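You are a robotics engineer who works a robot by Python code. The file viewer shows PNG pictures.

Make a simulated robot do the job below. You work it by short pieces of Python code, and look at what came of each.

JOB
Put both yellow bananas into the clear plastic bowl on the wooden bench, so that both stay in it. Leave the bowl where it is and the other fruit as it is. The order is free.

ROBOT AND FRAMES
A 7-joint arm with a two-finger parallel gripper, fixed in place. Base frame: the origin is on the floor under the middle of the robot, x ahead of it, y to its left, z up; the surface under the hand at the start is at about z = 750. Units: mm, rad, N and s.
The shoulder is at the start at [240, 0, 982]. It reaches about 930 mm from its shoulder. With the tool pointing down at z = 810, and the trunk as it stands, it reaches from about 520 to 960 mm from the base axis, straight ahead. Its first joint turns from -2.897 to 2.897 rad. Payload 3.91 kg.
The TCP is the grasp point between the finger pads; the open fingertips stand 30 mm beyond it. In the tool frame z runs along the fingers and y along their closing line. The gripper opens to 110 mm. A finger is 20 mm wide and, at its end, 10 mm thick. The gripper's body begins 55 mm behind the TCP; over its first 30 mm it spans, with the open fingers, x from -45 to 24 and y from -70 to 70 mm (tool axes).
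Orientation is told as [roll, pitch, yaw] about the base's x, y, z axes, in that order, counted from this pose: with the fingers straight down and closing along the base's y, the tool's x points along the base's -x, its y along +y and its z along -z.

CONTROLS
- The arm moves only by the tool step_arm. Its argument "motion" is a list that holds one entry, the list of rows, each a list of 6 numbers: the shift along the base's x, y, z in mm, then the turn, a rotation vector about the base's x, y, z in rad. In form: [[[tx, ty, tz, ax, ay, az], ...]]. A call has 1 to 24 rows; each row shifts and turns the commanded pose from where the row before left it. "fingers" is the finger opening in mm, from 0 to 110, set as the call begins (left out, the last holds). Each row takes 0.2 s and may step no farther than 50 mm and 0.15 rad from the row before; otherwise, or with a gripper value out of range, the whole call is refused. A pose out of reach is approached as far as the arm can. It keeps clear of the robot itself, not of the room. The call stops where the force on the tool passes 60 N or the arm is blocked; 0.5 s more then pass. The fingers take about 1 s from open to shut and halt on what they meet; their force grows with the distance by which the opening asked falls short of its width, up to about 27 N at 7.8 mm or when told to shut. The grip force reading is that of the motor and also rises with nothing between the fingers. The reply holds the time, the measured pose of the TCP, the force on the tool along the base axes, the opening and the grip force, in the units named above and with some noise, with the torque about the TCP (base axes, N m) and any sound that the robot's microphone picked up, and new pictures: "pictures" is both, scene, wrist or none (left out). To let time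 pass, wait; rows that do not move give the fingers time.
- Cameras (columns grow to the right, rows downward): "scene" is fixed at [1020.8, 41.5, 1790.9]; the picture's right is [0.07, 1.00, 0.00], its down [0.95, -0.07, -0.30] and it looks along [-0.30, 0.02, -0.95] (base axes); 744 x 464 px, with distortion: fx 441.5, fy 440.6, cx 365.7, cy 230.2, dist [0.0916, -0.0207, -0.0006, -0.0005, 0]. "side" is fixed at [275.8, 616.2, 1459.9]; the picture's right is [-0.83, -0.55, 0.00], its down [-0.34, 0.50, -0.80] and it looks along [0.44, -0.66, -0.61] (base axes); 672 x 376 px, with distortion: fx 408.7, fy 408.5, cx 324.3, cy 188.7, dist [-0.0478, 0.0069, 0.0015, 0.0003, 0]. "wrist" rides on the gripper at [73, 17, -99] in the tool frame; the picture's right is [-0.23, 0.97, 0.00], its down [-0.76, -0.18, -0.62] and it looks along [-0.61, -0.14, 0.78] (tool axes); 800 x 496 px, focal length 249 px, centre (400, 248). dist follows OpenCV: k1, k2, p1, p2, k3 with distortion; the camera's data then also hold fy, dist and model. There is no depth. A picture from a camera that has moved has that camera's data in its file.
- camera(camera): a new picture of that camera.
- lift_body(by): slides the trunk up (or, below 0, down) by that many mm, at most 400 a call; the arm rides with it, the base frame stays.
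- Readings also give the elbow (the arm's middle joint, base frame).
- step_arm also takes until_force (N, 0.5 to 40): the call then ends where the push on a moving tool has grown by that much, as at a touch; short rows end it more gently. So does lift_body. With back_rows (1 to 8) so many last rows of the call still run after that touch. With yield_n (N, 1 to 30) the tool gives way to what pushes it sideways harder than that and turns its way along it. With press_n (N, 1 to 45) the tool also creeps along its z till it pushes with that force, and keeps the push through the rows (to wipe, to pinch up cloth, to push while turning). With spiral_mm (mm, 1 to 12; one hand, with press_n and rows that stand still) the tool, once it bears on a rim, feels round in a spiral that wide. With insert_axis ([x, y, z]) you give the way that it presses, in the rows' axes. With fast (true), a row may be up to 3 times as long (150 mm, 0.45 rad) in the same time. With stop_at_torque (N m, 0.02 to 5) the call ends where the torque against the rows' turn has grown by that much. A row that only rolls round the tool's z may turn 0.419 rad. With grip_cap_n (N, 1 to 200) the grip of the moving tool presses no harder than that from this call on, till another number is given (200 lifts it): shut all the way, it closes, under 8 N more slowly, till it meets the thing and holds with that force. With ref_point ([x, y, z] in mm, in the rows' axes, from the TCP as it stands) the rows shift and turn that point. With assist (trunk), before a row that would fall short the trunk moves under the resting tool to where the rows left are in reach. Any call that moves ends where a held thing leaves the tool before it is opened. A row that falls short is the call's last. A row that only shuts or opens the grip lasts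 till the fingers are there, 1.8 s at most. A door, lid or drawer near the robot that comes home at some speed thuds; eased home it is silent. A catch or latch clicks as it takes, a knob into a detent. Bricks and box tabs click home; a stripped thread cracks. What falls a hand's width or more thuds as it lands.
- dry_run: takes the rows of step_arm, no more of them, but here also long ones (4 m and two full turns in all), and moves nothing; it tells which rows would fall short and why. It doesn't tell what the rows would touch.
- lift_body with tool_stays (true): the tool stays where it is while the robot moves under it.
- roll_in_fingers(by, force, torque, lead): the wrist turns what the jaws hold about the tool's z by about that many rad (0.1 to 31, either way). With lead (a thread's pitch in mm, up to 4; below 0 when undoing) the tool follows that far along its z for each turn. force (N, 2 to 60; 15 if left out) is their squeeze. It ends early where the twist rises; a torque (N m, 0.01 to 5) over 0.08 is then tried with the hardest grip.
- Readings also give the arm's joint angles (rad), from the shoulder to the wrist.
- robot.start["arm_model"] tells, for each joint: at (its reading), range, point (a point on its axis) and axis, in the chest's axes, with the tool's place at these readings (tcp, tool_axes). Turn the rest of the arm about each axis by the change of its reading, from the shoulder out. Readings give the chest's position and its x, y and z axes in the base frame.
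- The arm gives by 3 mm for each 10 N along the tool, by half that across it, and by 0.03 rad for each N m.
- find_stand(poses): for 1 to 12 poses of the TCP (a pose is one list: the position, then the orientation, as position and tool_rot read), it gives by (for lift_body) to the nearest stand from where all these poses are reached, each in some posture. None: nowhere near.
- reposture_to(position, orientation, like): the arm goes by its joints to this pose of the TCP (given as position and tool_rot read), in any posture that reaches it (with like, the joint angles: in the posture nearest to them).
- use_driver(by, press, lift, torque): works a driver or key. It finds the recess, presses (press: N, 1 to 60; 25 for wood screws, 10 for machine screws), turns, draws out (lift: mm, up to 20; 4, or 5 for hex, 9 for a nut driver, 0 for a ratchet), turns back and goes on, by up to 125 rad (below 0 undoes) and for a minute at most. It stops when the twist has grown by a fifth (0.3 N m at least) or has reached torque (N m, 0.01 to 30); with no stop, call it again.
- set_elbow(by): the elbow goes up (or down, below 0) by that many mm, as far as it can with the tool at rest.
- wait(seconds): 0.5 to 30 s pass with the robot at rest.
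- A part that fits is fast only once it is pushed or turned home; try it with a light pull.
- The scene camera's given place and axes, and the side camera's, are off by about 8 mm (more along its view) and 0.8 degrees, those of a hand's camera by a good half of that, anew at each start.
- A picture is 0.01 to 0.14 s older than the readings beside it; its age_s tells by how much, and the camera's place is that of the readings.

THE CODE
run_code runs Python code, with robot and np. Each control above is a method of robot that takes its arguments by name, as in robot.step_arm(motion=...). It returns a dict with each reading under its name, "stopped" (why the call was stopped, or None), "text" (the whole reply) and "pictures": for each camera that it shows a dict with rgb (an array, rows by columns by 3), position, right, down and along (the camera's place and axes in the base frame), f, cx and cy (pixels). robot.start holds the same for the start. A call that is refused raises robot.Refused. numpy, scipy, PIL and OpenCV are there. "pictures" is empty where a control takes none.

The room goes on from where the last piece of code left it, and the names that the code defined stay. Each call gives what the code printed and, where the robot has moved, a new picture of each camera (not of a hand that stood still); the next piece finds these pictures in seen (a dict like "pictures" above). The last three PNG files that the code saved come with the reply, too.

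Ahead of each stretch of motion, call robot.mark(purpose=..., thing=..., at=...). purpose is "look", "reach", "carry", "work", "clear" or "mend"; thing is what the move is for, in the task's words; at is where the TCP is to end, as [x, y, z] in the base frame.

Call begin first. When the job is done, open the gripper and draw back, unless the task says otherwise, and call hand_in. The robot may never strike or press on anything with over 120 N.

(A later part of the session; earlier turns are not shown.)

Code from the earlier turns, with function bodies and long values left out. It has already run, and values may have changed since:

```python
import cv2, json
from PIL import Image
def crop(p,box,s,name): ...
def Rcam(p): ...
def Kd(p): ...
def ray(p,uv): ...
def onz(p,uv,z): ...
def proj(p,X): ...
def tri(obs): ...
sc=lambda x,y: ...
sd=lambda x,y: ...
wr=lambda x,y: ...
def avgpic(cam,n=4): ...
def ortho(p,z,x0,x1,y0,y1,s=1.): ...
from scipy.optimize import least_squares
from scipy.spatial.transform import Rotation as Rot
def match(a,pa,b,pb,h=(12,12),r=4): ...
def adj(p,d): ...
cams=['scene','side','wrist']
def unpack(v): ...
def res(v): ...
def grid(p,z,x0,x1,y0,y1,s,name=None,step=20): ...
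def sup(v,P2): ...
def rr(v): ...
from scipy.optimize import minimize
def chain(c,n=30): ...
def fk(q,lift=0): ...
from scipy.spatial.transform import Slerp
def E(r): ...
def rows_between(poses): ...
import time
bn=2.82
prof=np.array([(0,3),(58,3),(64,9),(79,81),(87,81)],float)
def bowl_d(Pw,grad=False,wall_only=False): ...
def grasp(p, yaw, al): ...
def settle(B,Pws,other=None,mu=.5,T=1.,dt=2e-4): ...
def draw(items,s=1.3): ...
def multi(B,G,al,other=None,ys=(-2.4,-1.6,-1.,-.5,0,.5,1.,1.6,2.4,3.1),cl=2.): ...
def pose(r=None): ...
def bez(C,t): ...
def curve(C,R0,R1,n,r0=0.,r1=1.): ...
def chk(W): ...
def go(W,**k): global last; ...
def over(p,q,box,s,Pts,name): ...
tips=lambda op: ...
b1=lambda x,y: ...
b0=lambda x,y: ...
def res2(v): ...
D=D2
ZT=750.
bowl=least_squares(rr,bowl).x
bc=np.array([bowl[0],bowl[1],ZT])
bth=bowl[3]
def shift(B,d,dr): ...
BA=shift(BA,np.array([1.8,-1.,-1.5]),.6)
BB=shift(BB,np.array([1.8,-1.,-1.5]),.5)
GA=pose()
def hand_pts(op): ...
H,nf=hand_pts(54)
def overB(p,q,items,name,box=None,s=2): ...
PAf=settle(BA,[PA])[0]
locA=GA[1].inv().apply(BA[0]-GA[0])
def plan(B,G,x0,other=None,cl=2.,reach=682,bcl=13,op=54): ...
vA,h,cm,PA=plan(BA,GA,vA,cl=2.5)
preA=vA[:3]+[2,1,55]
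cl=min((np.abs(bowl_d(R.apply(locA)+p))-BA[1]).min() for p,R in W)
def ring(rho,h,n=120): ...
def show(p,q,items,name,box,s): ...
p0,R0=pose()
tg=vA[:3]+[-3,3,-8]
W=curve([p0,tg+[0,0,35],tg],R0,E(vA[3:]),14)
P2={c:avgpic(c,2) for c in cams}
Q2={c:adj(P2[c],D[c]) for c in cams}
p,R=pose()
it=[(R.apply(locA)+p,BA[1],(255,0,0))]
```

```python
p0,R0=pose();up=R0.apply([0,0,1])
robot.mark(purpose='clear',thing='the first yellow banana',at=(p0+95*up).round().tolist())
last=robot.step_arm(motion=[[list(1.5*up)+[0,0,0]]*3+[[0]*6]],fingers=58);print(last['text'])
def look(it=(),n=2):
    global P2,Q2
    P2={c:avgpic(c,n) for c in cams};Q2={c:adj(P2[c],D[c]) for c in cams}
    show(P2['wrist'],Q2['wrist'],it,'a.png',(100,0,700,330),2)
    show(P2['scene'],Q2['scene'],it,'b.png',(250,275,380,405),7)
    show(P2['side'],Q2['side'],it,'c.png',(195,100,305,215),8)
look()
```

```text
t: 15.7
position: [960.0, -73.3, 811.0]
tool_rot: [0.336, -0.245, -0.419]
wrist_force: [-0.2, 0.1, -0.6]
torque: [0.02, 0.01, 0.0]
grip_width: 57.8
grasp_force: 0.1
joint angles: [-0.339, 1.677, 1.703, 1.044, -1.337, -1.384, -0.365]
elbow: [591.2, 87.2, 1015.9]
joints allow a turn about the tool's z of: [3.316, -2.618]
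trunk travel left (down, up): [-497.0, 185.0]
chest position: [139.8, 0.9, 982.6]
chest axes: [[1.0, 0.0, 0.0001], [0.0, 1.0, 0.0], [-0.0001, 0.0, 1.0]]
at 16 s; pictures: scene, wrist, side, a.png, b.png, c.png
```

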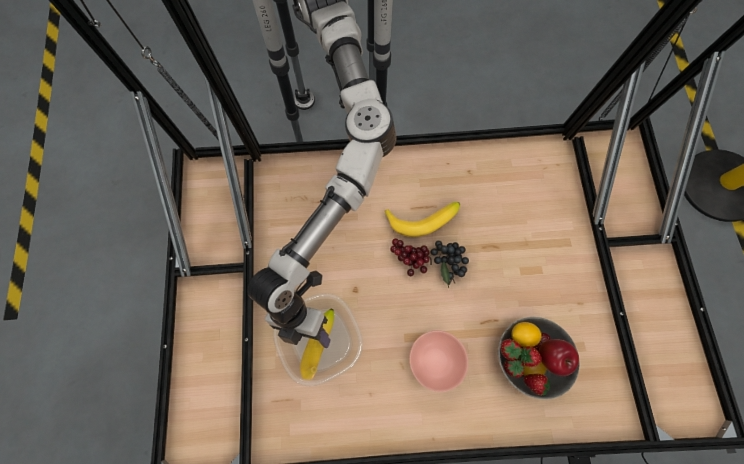

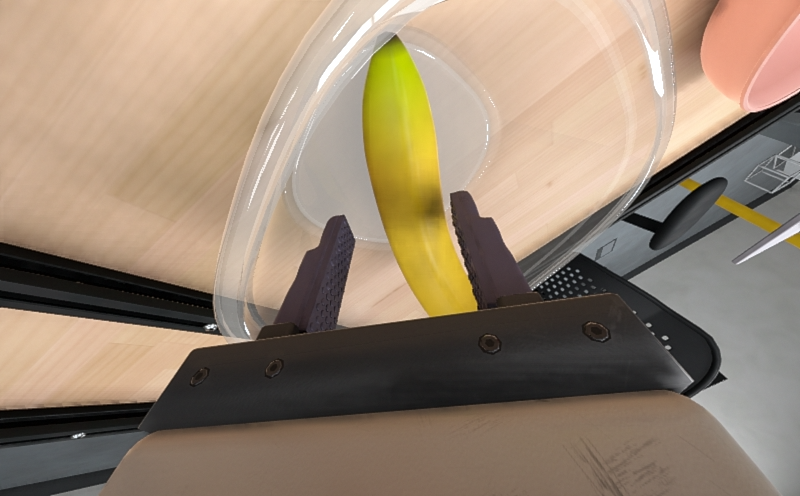

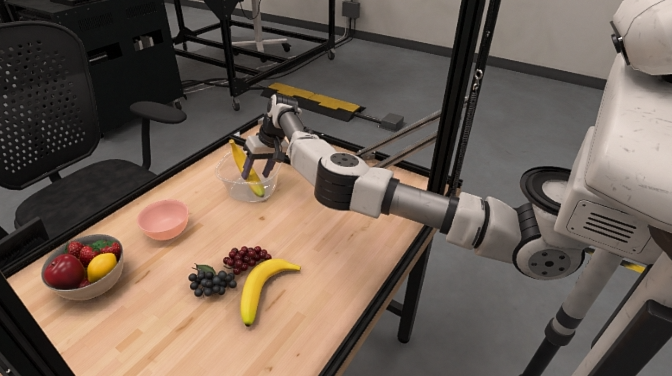

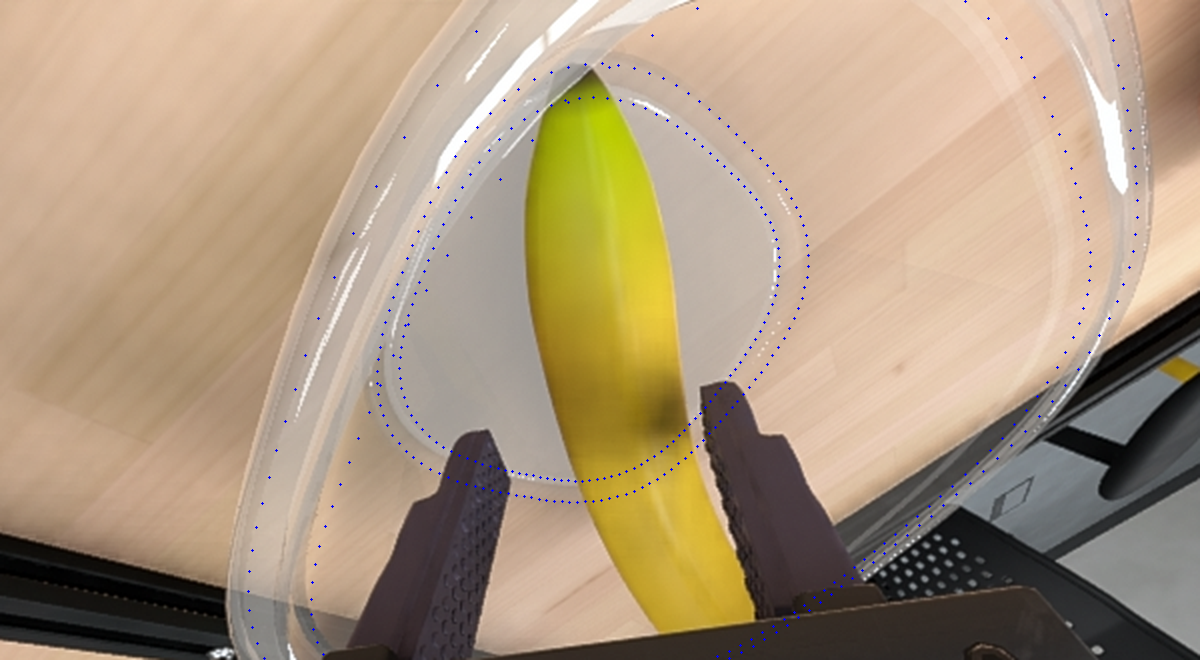

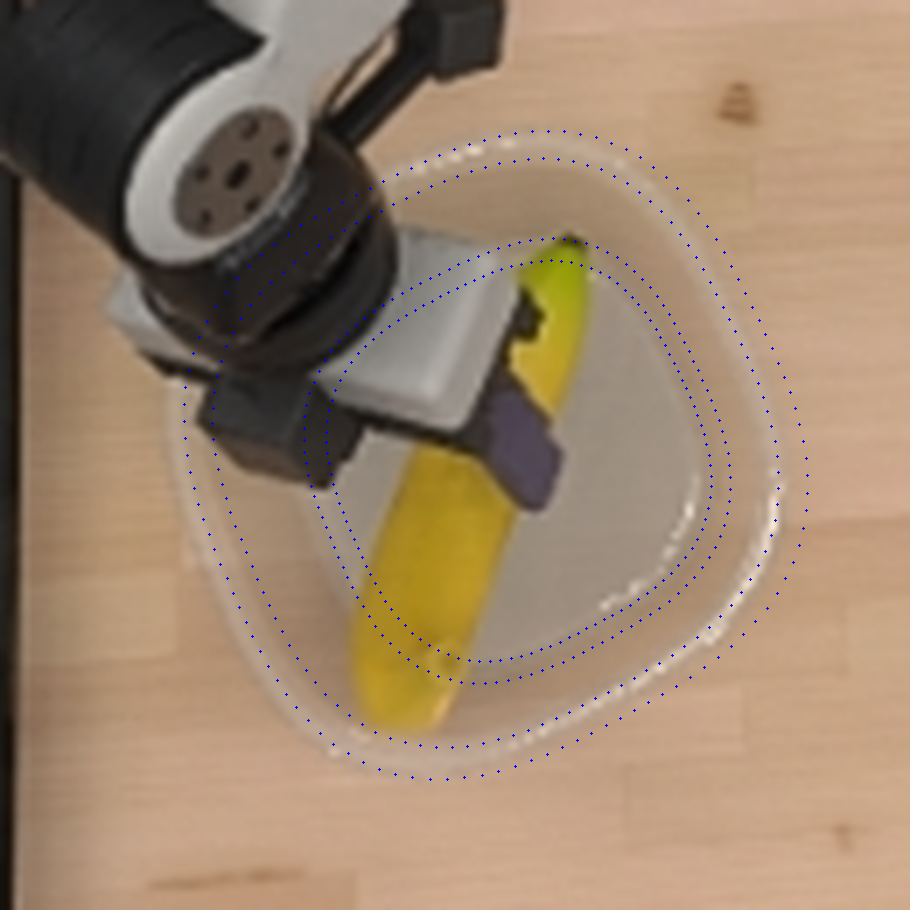

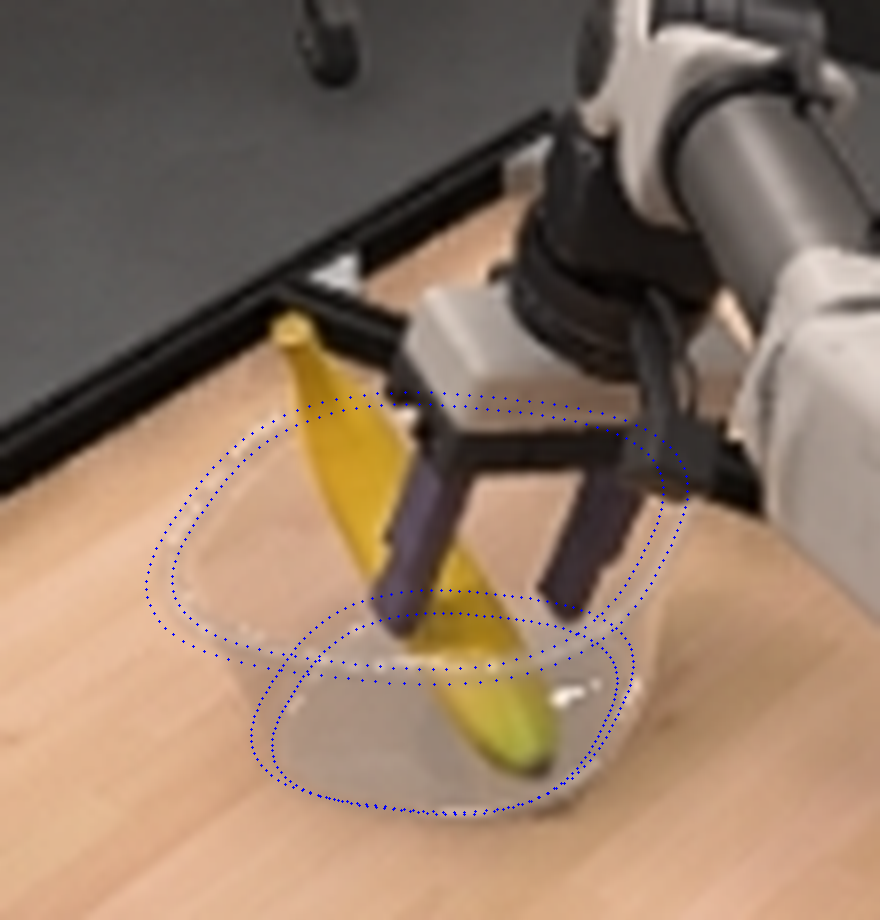

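```python
s7=lambda x,y:(250+x/7-.5,275+y/7-.5);s8=lambda x,y:(195+x/8-.5,100+y/8-.5);w2=lambda x,y:(100+x/2-.5,y/2-.5)
tip,e1=tri([(Q2['scene'],s7(571,238)),(Q2['side'],s8(543,772)),(Q2['wrist'],w2(585,68))])
stem,e2=tri([(Q2['scene'],s7(440,657)),(Q2['side'],s8(291,328))]);print(tip,e1,stem,e2,np.linalg.norm(tip-stem))
def ymask(p):
    h=cv2.cvtColor(p['rgb'],cv2.COLOR_RGB2HSV);return (h[...,0]>19)&(h[...,0]<45)&(h[...,1]>135)
def fitB(B,Pw0,views,ends=None):
    c=B[3]@Pw0;dat=[]
    for p,q,box in views:
        m=ymask(p).astype(np.uint8);dt_=cv2.distanceTransform(m,cv2.DIST_L2,3)
        vv,uu=np.nonzero((dt_>0)&(dt_<1.5));k=(uu>box[0])&(uu<box[2])&(vv>box[1])&(vv<box[3]);uv=np.c_[uu[k],vv[k]];uv=uv[::max(1,len(uv)//120)]
        dat.append((q['position'],np.array([ray(q,u)[1] for u in uv])))
    T=lambda v:Rot.from_rotvec(v[3:]/100).apply(Pw0-c)+c+v[:3]
    def f(v):
        Pw=T(v);r=[]
        for o,V in dat: r+=list((np.linalg.norm(np.cross((Pw-o)[None],V[:,None]),axis=-1)-B[1]).min(1)+1)
        if ends is not None:
            for i,j,e in((0,1,ends[0]),(-1,-2,ends[1])):
                d=Pw[i]-Pw[j];r+=list(3*(Pw[i]+4*d/np.linalg.norm(d)-e))
        return np.array(r)
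    o=least_squares(f,np.zeros(6),loss='soft_l1',f_scale=2);o=least_squares(f,o.x,loss='cauchy',f_scale=2);return T(o.x)
PAn=fitB(BA,PAf,[(P2['scene'],Q2['scene'],(270,290,370,400)),(P2['side'],Q2['side'],(200,120,290,210)),(P2['wrist'],Q2['wrist'],(330,20,500,305))],(tip,stem))
rs2=[s7(*a) for a in [(520,133),(625,160),(715,270),(770,400),(783,510),(750,605),(680,665),(560,735),(420,778),(310,742),(225,630),(168,440)]]
o=least_squares(lambda v:sup([v[0],v[1],bowl[2],v[2],86,86,bn],np.array([onz(Q2['scene'],u,bowl[2]) for u in rs2])),[968,-55,.39]);print(o.x,o.fun.round(1))
bc0=bc.copy();bc=np.r_[o.x[:2],ZT];bth=o.x[2];print(BA[3]@PAn-bc,(bowl_d(PAn)-BA[1]).round(0))
show(P2['wrist'],Q2['wrist'],[(PAn,BA[1],(255,0,0))],'b.png',(100,0,700,330),2)
grid(Q2['scene'],768,640,840,100,320,4,'c.png',10)
out=[]
for yaw in(1.85,1.85-np.pi):
    for al in(-.25,0,.25):
        G=grasp([721,205,768.5],yaw,al);L=multi(BB,G,al,(PAn,BA[1]))
        for l in L[:3]: print('B',round(yaw,2),al,round(l[0],1),l[1].round(2));out.append(l)
fin=settle(BB,[o[2] for o in out],(PAn,BA[1]),mu=.3);print([(BB[3]@f-bc).round(0) for f in fin])
ims=[draw([(PAn,BA[1],(200,200,200)),(o[2],BB[1],(220,180,0)),(f,BB[1],(0,150,0)),(E(o[1][3:]).apply(H)+o[1][:3],np.ones(len(H))*1.5,(0,0,255))],1.) for o,f in zip(out,fin)]
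while len(ims)<18: ims.append(ims[0]*0)
Image.fromarray(np.vstack([np.hstack(ims[i:i+6]) for i in(0,6,12)])).save('a.png')
```

```text
[900.95180422 -24.72931015 772.08757625] [3.8, 1.7, 3.9] [1028.51930888  -61.2799782   886.55787164] [1.6, 1.6] 175.25087192079
[967.93097928 -56.0158331    0.36727569] [ 0.7  0.8  0.9  0.5  0.2  0.8 -0.8  0.1  0.8  0.6  1.6  0.4]
[17.23431828 -6.50571348 51.6069104 ] [-1.  1.  4.  7.  7.  8.  8.  9. 11. 12. 14. 16. 19. 22. 23. 18. 14. 10.  6.  4.  2.  2.  4.  9. 17. 25. 32. 40. 47. 54.]
B 1.85 -0.25 78.0 [937.88 -55.69 840.51   0.09  -0.54  -1.51]
B 1.85 -0.25 78.1 [937.1  -53.33 839.76   0.18  -0.52  -1.67]
B 1.85 -0.25 79.9 [951.55 -86.71 842.39   0.07  -0.55  -0.52]
B 1.85 0 78.0 [936.91 -57.65 839.31   0.17  -0.28  -1.61]
B 1.85 0 78.2 [939.18 -60.83 840.57   0.06  -0.29  -1.46]
B 1.85 0 78.4 [934.25 -48.38 838.72   0.22  -0.31  -2.01]
B 1.85 0.25 77.2 [932.62 -43.66 840.72   0.15  -0.12  -2.11]
B 1.85 0.25 77.4 [934.11 -55.96 841.55   0.13  -0.05  -1.77]
B 1.85 0.25 78.6 [959.89 -89.3  838.71  -0.1   -0.64   0.47]
B -1.29 -0.25 77.2 [932.62 -43.66 840.72  -0.15   0.12   1.03]
B -1.29 -0.25 77.4 [934.14 -56.06 841.56  -0.13   0.05   1.37]
B -1.29 -0.25 78.3 [937.64 -38.41 840.49  -0.25   0.13   0.79]
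B -1.29 0 78.1 [937.77 -60.03 839.8   -0.13   0.28   1.64]
B -1.29 0 78.4 [934.25 -48.38 838.72  -0.22   0.31   1.13]
B -1.29 0 79.1 [938.2  -51.92 836.78  -0.48   0.19   1.45]
B -1.29 0.25 77.9 [935.84 -53.66 839.01  -0.24   0.52   1.5 ]
B -1.29 0.25 79.0 [939.86 -48.3  836.78  -0.55   0.4    1.35]
B -1.29 0.25 80.2 [954.07 -22.33 847.12  -0.18  -0.03   1.12]
[array([-21.,  -8.,  74.]), array([-24.,  -6.,  74.]), array([ -5., -34.,  64.]), array([-24.,  -6.,  74.]), array([-23.,  -8.,  74.]), array([-31.,   4.,  71.]), array([-30.,  15.,  64.]), array([-29.,  -0.,  72.]), array([  4., -43.,  55.]), array([-30.,  15.,  64.]), array([-29.,  -0.,  72.]), array([-20.,  37.,  51.]), array([-23.,  -7.,  74.]), array([-31.,   4.,  71.]), array([-21.,   1.,  75.]), array([-23.,  -7.,  74.]), array([-16.,  -2.,  76.]), array([-8., 24., 77.])]
at 16 s; pictures: b.png, c.png, a.png
```

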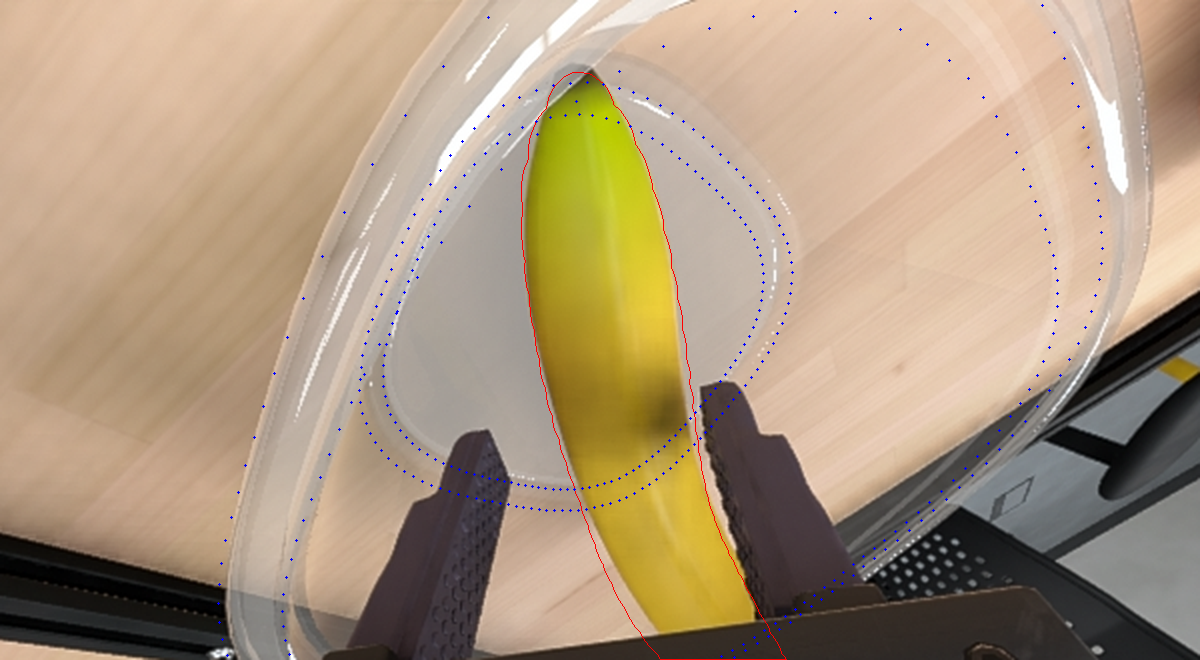

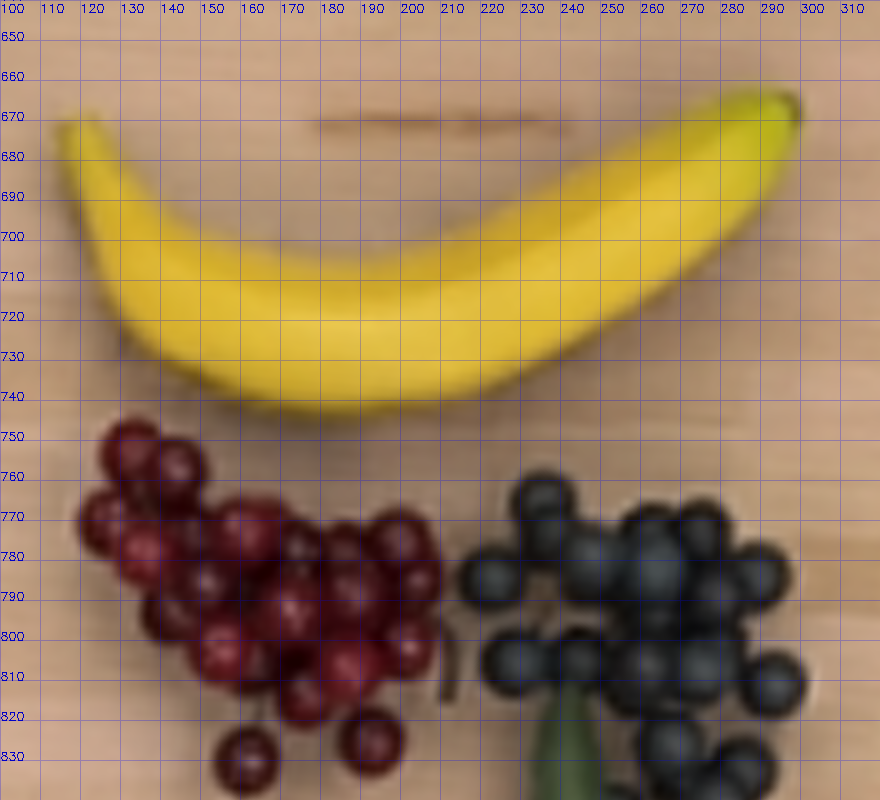

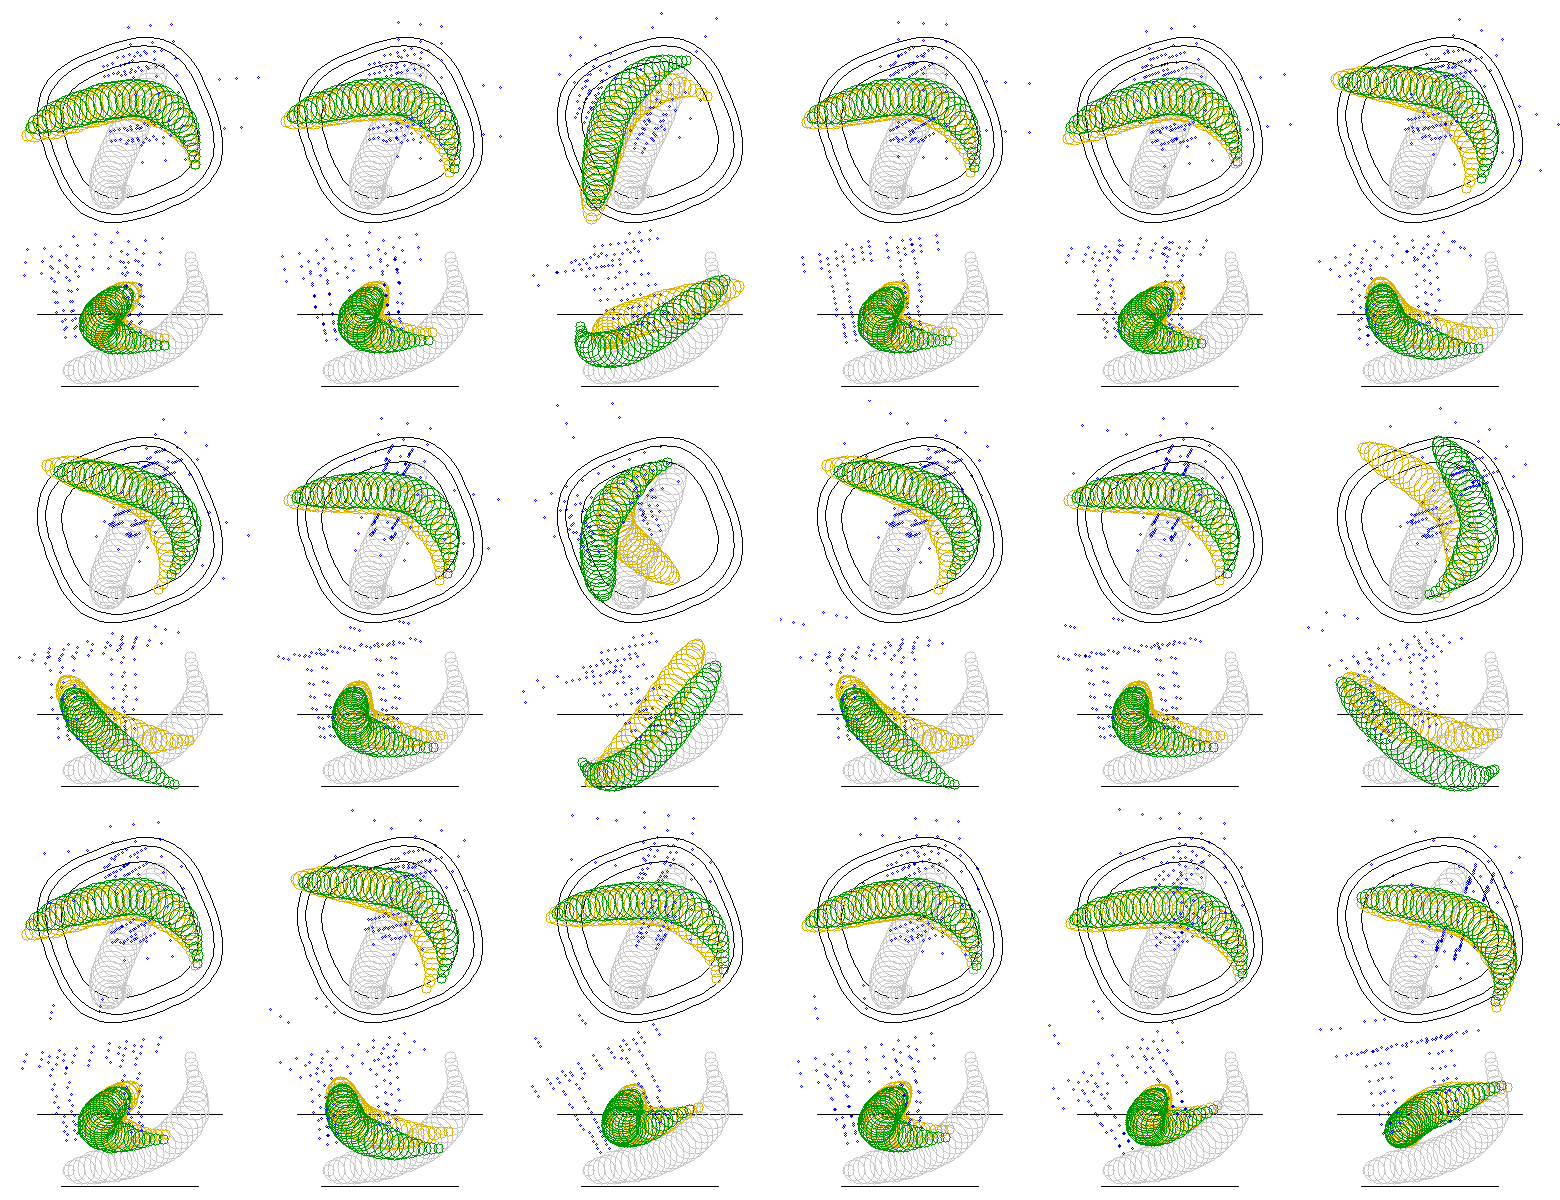

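```python
def plan2(B,G,x0,other,cl=3.,reach=684,bcl=13,op=52,fix=None):
    loc=G[1].inv().apply(B[0]-G[0]);H,nf=hand_pts(op)
    def st(v): R=E(v[3:]/100);return R,R.apply(loc)+v[:3]
    def con(v):
        R,Pw=st(v);Hw=R.apply(H)+v[:3];wc=v[:3]+R.apply([0,0,205])
        return np.concatenate([bowl_d(Pw)-B[1]-cl,bowl_d(Hw[:nf])-5,bowl_d(Hw[nf:])-bcl,[reach-np.linalg.norm(wc-[240,0,983])],
          (np.linalg.norm(Pw[:,None]-other[0],axis=-1)-other[1]).min(1)-B[1],(np.linalg.norm(Hw[:,None]-other[0],axis=-1)-other[1]).min(1)-np.r_[np.full(nf,2),np.full(len(H)-nf,15)]])
    bd=[(None,None)]*5+[(x0[5]*100-8,x0[5]*100+8)]
    o=minimize(lambda v:B[3]@st(v)[1][:,2]-ZT,np.r_[x0[:3],np.array(x0[3:])*100],bounds=bd,constraints={'type':'ineq','fun':con},method='SLSQP',options={'maxiter':150,'ftol':1e-3})
    return np.r_[o.x[:3],o.x[3:]/100],o.fun,con(o.x).min(),st(o.x)[1]
oth=(PAn,BA[1]-1.5);BBs=(BB[0],BB[1]-1,BB[2],BB[3])
out=[]
for yaw,side in((1.85,-1),(1.85-np.pi,1)):
    for al in(.1,.3):
        G=grasp([721,205,768.5],yaw,al)
        for y0 in(-1.3,-1.,-.7,-.4,-.1,.2,.5):
            L=[plan2(BBs,G,[968+dx,-54+side*30,850,ro,-.6+al,y0],oth) for ro in(-.3,0,.3) for dx in(-15,15)]
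            L=[l for l in L if l[2]>-.3 and 30<l[1]<100]
            if L: l=min(L,key=lambda l:l[1]);out.append((yaw,al,l[0],l[1],l[3]))
rng=np.random.default_rng(1);t0=time.time();resu=[]
for mu in(.25,.7):
    f=settle(BBs,[o[4]+np.r_[rng.normal(0,2,2)*(k>0),2] for o in out for k in range(3)],oth,mu=mu,T=.6);resu.append(f.reshape(len(out),3,-1,3))
for i,o in enumerate(out): print(i,round(o[0],2),o[1],o[2].round(2),round(o[3]),[np.round(r[i][...,2]@BB[3]-ZT).astype(int).tolist() for r in resu],(BB[3]@resu[1][i][0]-bc).round()[:2])
ims=[draw([(PAn,BA[1],(200,200,200)),(o[4],BB[1],(220,180,0)),(resu[1][i][0],BB[1],(0,150,0)),(E(o[2][3:]).apply(H)+o[2][:3],np.ones(len(H))*1.5,(0,0,255))],.8) for i,o in enumerate(out)]
for i,m in enumerate(ims): cv2.putText(m,str(i),(5,20),0,.6,(255,0,0),2)
while len(ims)<28: ims.append(ims[0]*0)
Image.fromarray(np.vstack([np.hstack(ims[i:i+7]) for i in(0,7,14,21)])).save('a.png');print(time.time()-t0)
```

```text
0 1.85 0.1 [934.92 -63.24 838.1    0.12  -0.22  -1.38] 75 [[71, 71, 71], [73, 73, 74]] [-34. -17.]
1 1.85 0.1 [938.38 -74.55 840.93   0.07  -0.23  -1.08] 78 [[74, 74, 74], [72, 73, 72]] [-32. -31.]
2 1.85 0.1 [947.05 -90.25 840.97   0.08  -0.26  -0.62] 78 [[65, 65, 65], [68, 68, 68]] [-15. -40.]
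3 1.85 0.1 [956.29 -92.7  837.47   0.17  -0.25  -0.41] 76 [[58, 58, 59], [62, 61, 63]] [ -4. -37.]
4 1.85 0.1 [953.24 -93.25 842.64   0.15  -0.48  -0.18] 83 [[53, 52, 52], [56, 55, 57]] [  0. -38.]
5 1.85 0.1 [979.07 -59.48 848.45  -0.33  -0.22   0.28] 82 [[79, 78, 78], [79, 81, 79]] [17.  5.]
6 1.85 0.1 [967.37 -89.98 836.84  -0.09  -0.65   0.49] 77 [[70, 70, 70], [60, 68, 60]] [ 12. -45.]
7 1.85 0.3 [935.16 -65.35 839.81   0.11  -0.02  -1.38] 75 [[70, 70, 70], [74, 73, 73]] [-25. -14.]
8 1.85 0.3 [938.08 -76.95 841.79   0.13  -0.04  -1.08] 78 [[74, 73, 74], [72, 72, 72]] [-32. -29.]
9 1.85 0.3 [950.85 -92.   841.26   0.25  -0.07  -0.63] 79 [[65, 65, 66], [70, 70, 69]] [-15. -39.]
10 1.85 0.3 [957.37 -93.37 839.55   0.4   -0.1   -0.48] 79 [[62, 62, 62], [67, 66, 67]] [ -7. -37.]
11 1.85 0.3 [956.6  -94.76 843.1    0.17  -0.24  -0.18] 81 [[54, 53, 55], [57, 57, 56]] [ -0. -37.]
12 1.85 0.3 [959.14 -82.7  840.29  -0.21  -0.42   0.28] 77 [[70, 70, 70], [70, 66, 69]] [  2. -20.]
13 1.85 0.3 [964.44 -90.12 834.85  -0.04  -0.54   0.42] 74 [[70, 70, 50], [70, 70, 70]] [  3. -23.]
14 -1.29 0.1 [985.84 -55.28 850.07   0.54  -0.61  -1.23] 81 [[76, 76, 76], [77, 77, 78]] [19. -5.]
15 -1.29 0.1 [986.62 -52.18 850.2    0.48  -0.62  -1.08] 81 [[77, 77, 76], [78, 78, 78]] [20. -3.]
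16 -1.29 0.1 [981.99 -85.33 852.77   0.26  -0.31  -0.62] 83 [[74, 81, 81], [74, 74, 74]] [  1. -48.]
17 -1.29 0.1 [980.49 -90.62 852.69   0.09  -0.75  -0.38] 86 [[74, 74, 74], [75, 74, 75]] [ 23. -52.]
18 -1.29 0.1 [990.79 -20.46 853.94   0.16  -0.34  -0.13] 85 [[78, 78, 78], [78, 79, 79]] [23. 31.]
19 -1.29 0.1 [985.1  -17.38 848.13  -0.2   -0.28   0.24] 83 [[80, 80, 80], [80, 80, 80]] [17. 29.]
20 -1.29 0.1 [974.53 -18.38 847.38  -0.15  -0.25   0.58] 81 [[78, 78, 78], [79, 79, 79]] [ 8. 34.]
21 -1.29 0.3 [981.73 -60.86 852.12   0.66  -0.44  -1.22] 81 [[76, 76, 76], [77, 77, 77]] [17. -7.]
22 -1.29 0.3 [984.63 -59.26 852.12   0.57  -0.43  -1.08] 80 [[76, 76, 76], [77, 77, 77]] [19. -6.]
23 -1.29 0.3 [984.29 -51.21 853.95   0.51  -0.46  -0.78] 82 [[78, 79, 78], [79, 79, 79]] [20.  2.]
24 -1.29 0.3 [978.5  -91.63 856.12   0.06  -0.6   -0.48] 87 [[74, 74, 74], [75, 75, 75]] [ 20. -53.]
25 -1.29 0.3 [996.77 -23.92 847.42   0.47  -0.38  -0.15] 75 [[70, 70, 70], [70, 71, 72]] [32. 31.]
26 -1.29 0.3 [980.66 -13.95 851.53  -0.45  -0.21   0.28] 88 [[80, 80, 80], [81, 80, 80]] [17. 27.]
27 -1.29 0.3 [975.18 -18.11 844.39  -0.45  -0.04   0.58] 81 [[78, 78, 78], [79, 79, 79]] [ 8. 28.]
13.405229568481445
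at 16 s; pictures: a.png
```

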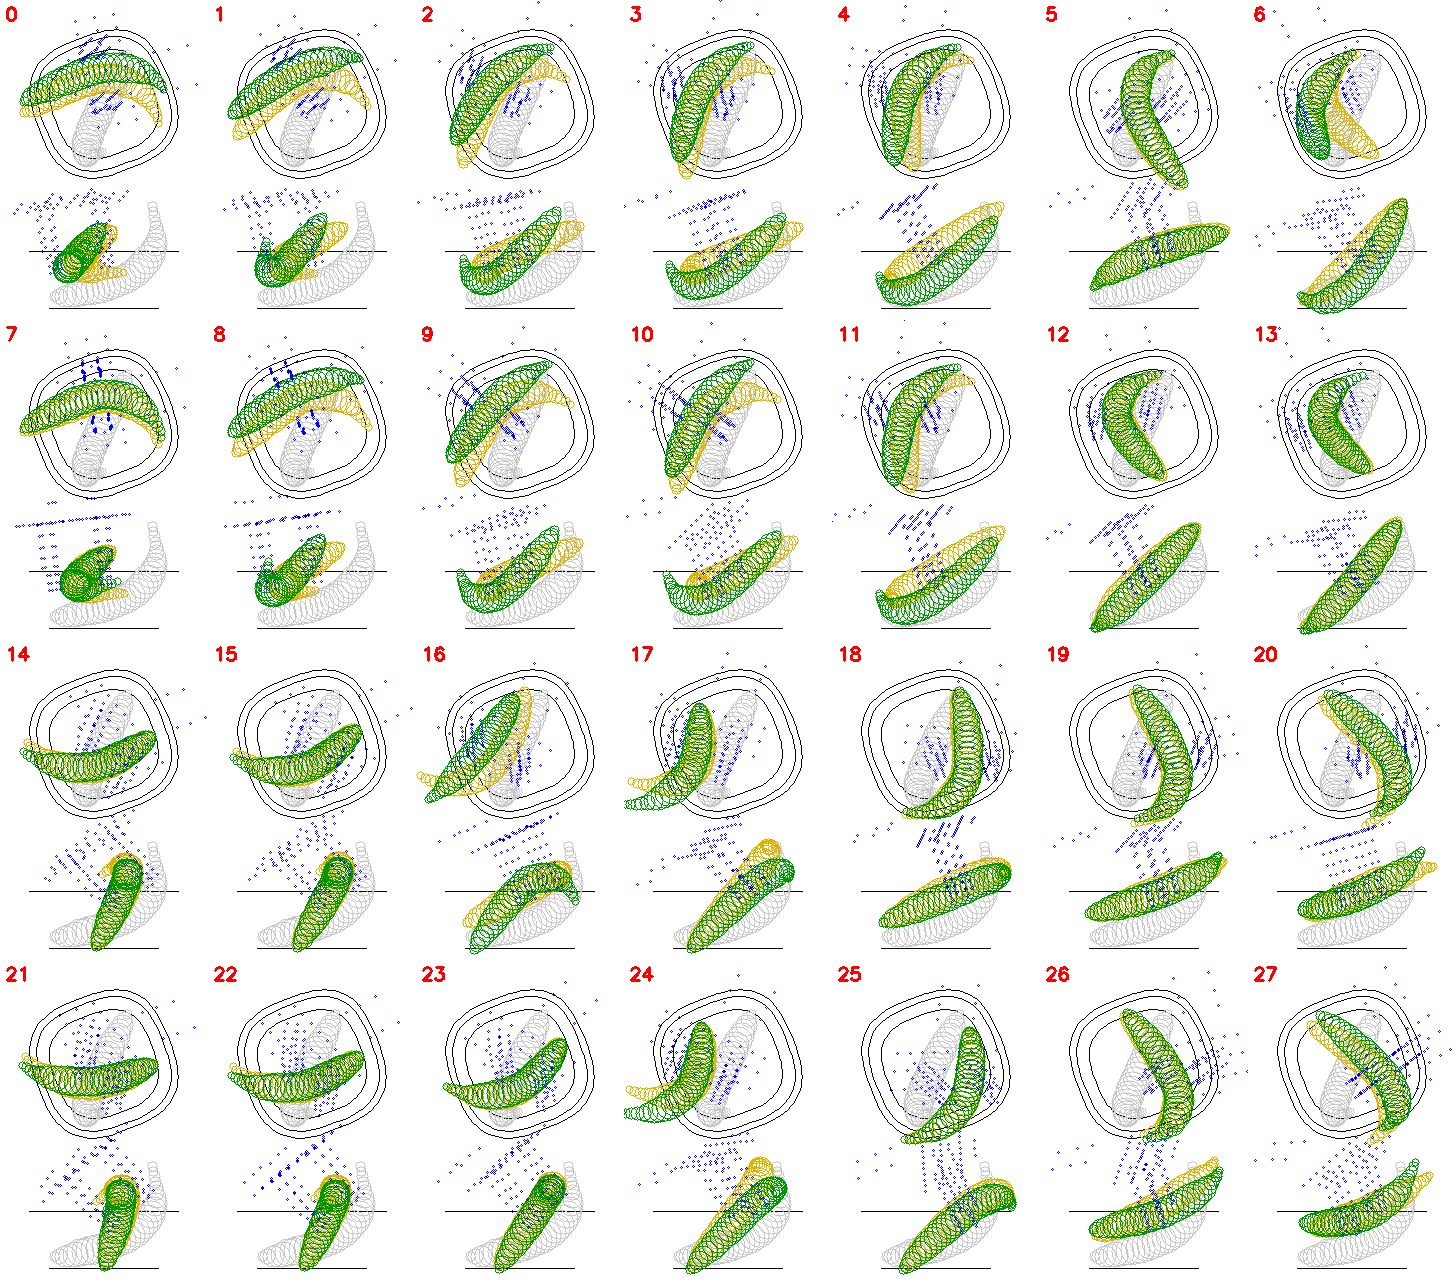

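```python
GB=grasp([721.5,203.5,768.5],1.81,.2);upB=GB[1].apply([0,0,1]);preB=GB[0]+55*upB
p0,R0=pose()
W=curve([p0,p0+[-25,-5,170],p0+[-70,40,150],preB+150*upB,preB],R0,GB[1],24,.16,.97)
# spread the turn evenly over the rows after the fingers have left the bowl
sl=Slerp([0,1],Rot.concatenate([R0,GB[1]]));w=np.r_[0,0,0,0,0,.4,.8,np.ones(15),.7,.3];s=np.r_[0,np.cumsum(w)]/w.sum()
W=[(p,sl(min(1,si))) for (p,_),si in zip(W,s)]
H58,_=hand_pts(54)
cls=[]
for p,R in W[:14]:
    Hw=R.apply(H58)+p;cls.append((np.abs(bowl_d(Hw)).min(),(np.linalg.norm(Hw[:,None]-PAn,axis=-1)-BA[1]).min()));print(p.round(),np.round(cls[-1]))
cls=np.array(cls)
if chk(W) and cls[1:,0].min()>6 and cls[1:,1].min()>=cls[0,1]-1:
    robot.mark(purpose='reach',thing='the second yellow banana',at=GB[0].round().tolist())
    go(W)
```

```text
[960. -73. 811.] [ 8. -1.]
[959. -73. 815.] [11.  1.]
[957. -74. 828.] [14.  8.]
[953. -73. 848.] [20. 25.]
[947. -71. 872.] [30. 42.]
[939. -66. 896.] [37. 59.]
[927. -56. 916.] [50. 76.]
[914. -42. 931.] [63. 96.]
[899. -25. 942.] [ 73. 110.]
[884.  -6. 949.] [ 80. 124.]
[869.  14. 953.] [ 86. 134.]
[854.  34. 955.] [ 92. 145.]
[839.  54. 955.] [100. 157.]
[824.  75. 954.] [110. 168.]
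rows 24 25.2 0.131
every row is in reach
t: 20.9
position: [717.6, 216.5, 837.7]
tool_rot: [-0.007, 0.207, 1.813]
wrist_force: [-0.2, 0.0, -0.4]
torque: [-0.01, 0.0, -0.01]
grip_width: 57.8
grasp_force: 0.0
joint angles: [-1.344, 1.646, 1.496, 1.674, -1.822, -1.518, -2.15]
elbow: [354.5, 343.0, 1011.1]
joints allow a turn about the tool's z of: [5.061, -0.873]
trunk travel left (down, up): [-497.0, 185.0]
chest position: [139.8, 0.9, 983.3]
chest axes: [[1.0, 0.0, 0.0], [0.0, 1.0, 0.0001], [0.0, -0.0001, 1.0]]
at 21 s; pictures: scene, wrist, side
```

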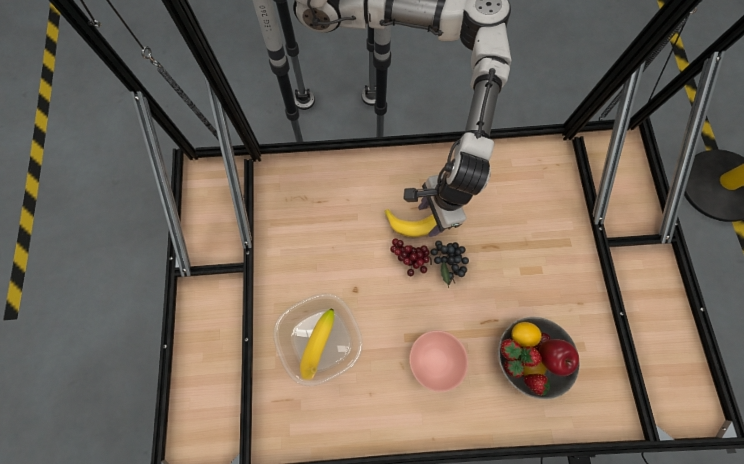

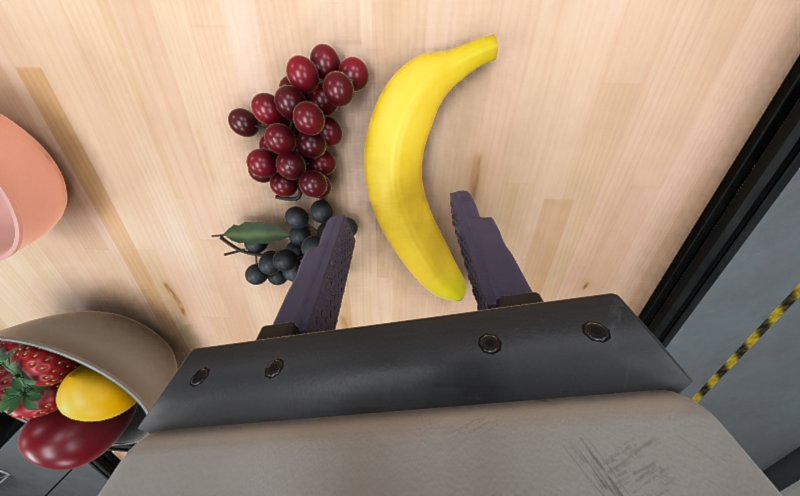

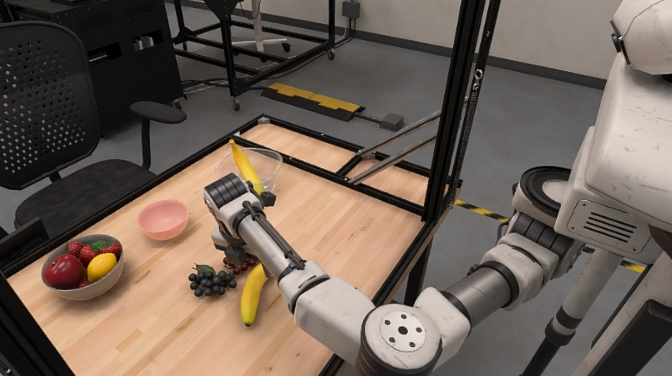

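```python
P3={c:avgpic(c,3) for c in cams};Q3={c:adj(P3[c],D[c]) for c in cams}
ims=[]
for z in(768,760):
    im=grid(Q3['wrist'],z,640,840,100,320,4,None,10)
    for sg in(-1,1):
        h=(z-GB[0][2])/upB[2]
        C=GB[1].apply([(-10,sg*26,h),(10,sg*26,h),(10,sg*36,h),(-10,sg*36,h)])+GB[0]
        cv2.polylines(im,[np.c_[(C[:,1]-100)*4,(C[:,0]-640)*4].astype(np.int32)],True,(255,0,0),2)
    ims.append(im)
Image.fromarray(np.hstack(ims)).save('a.png')
show(P3['scene'],Q3['scene'],[(PAn,BA[1],(255,0,0))],'b.png',(250,275,380,405),7)
```

```text
at 21 s; pictures: a.png, b.png
```

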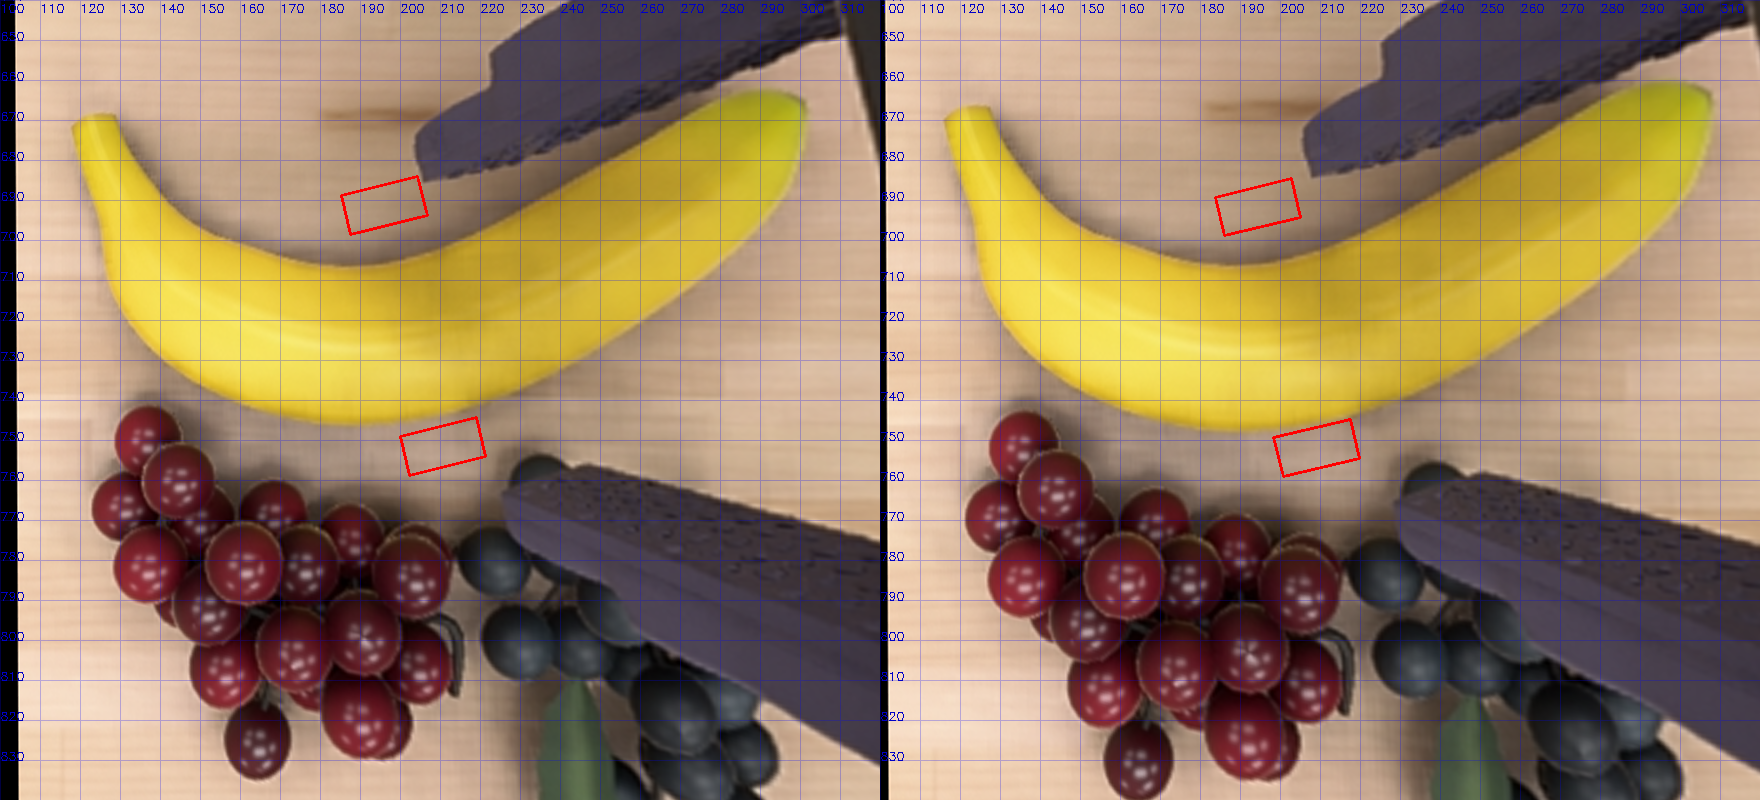

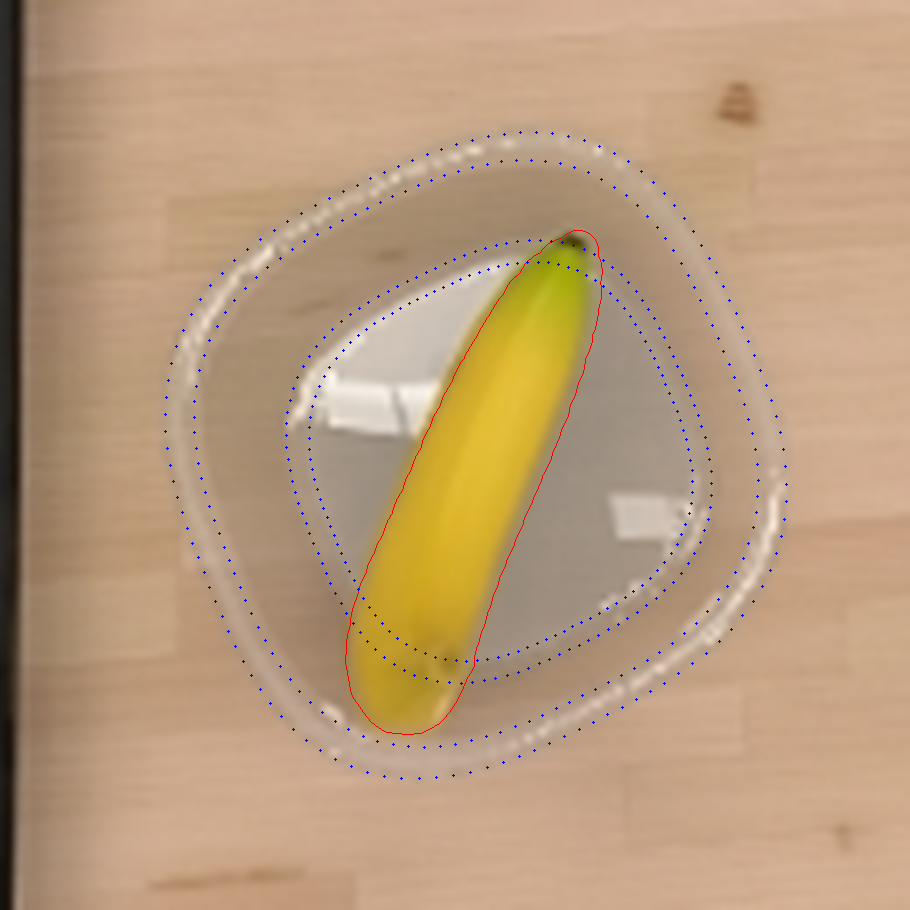

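```python
GB=grasp([723,203.5,768.5],1.81,.2)
p0,R0=pose()
W=curve([p0,GB[0]+30*upB,GB[0]],R0,GB[1],6,0,.5)
robot.mark(purpose='reach',thing='the second yellow banana',at=GB[0].round().tolist())
r=go(W,fingers=50)
if not r['stopped'] and np.linalg.norm(r['wrist_force'])<4:
    last=robot.step_arm(motion=[[[0]*6]],fingers=0,grip_cap_n=15);print(last['text'])
```

```text
t: 22.5
position: [722.0, 205.7, 785.1]
tool_rot: [0.001, 0.205, 1.805]
wrist_force: [0.3, -0.8, -1.3]
torque: [0.0, 0.02, 0.04]
grip_width: 50.0
grasp_force: 0.2
joint angles: [-1.319, 1.578, 1.573, 1.681, -1.745, -1.456, -2.155]
elbow: [362.6, 339.4, 984.5]
joints allow a turn about the tool's z of: [5.061, -0.873]
trunk travel left (down, up): [-497.0, 185.0]
chest position: [139.9, -0.8, 984.4]
chest axes: [[1.0, 0.0, -0.0001], [0.0, 1.0, 0.0], [0.0001, 0.0, 1.0]]
t: 23.6
position: [722.1, 205.8, 785.1]
tool_rot: [0.001, 0.205, 1.805]
wrist_force: [-0.3, 0.7, -0.3]
mean force: [-0.12, 0.02, -0.07]
torque: [0.01, 0.01, 0.01]
grip_width: 37.8
grasp_force: 13.3
joint angles: [-1.319, 1.578, 1.573, 1.681, -1.745, -1.456, -2.155]
elbow: [364.1, 338.8, 987.4]
joints allow a turn about the tool's z of: [5.061, -0.873]
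trunk travel left (down, up): [-497.0, 185.0]
chest position: [139.8, -0.8, 984.4]
chest axes: [[1.0, 0.0, 0.0], [0.0, 1.0, 0.0], [0.0, 0.0, 1.0]]
at 24 s; pictures: scene, wrist, side
```

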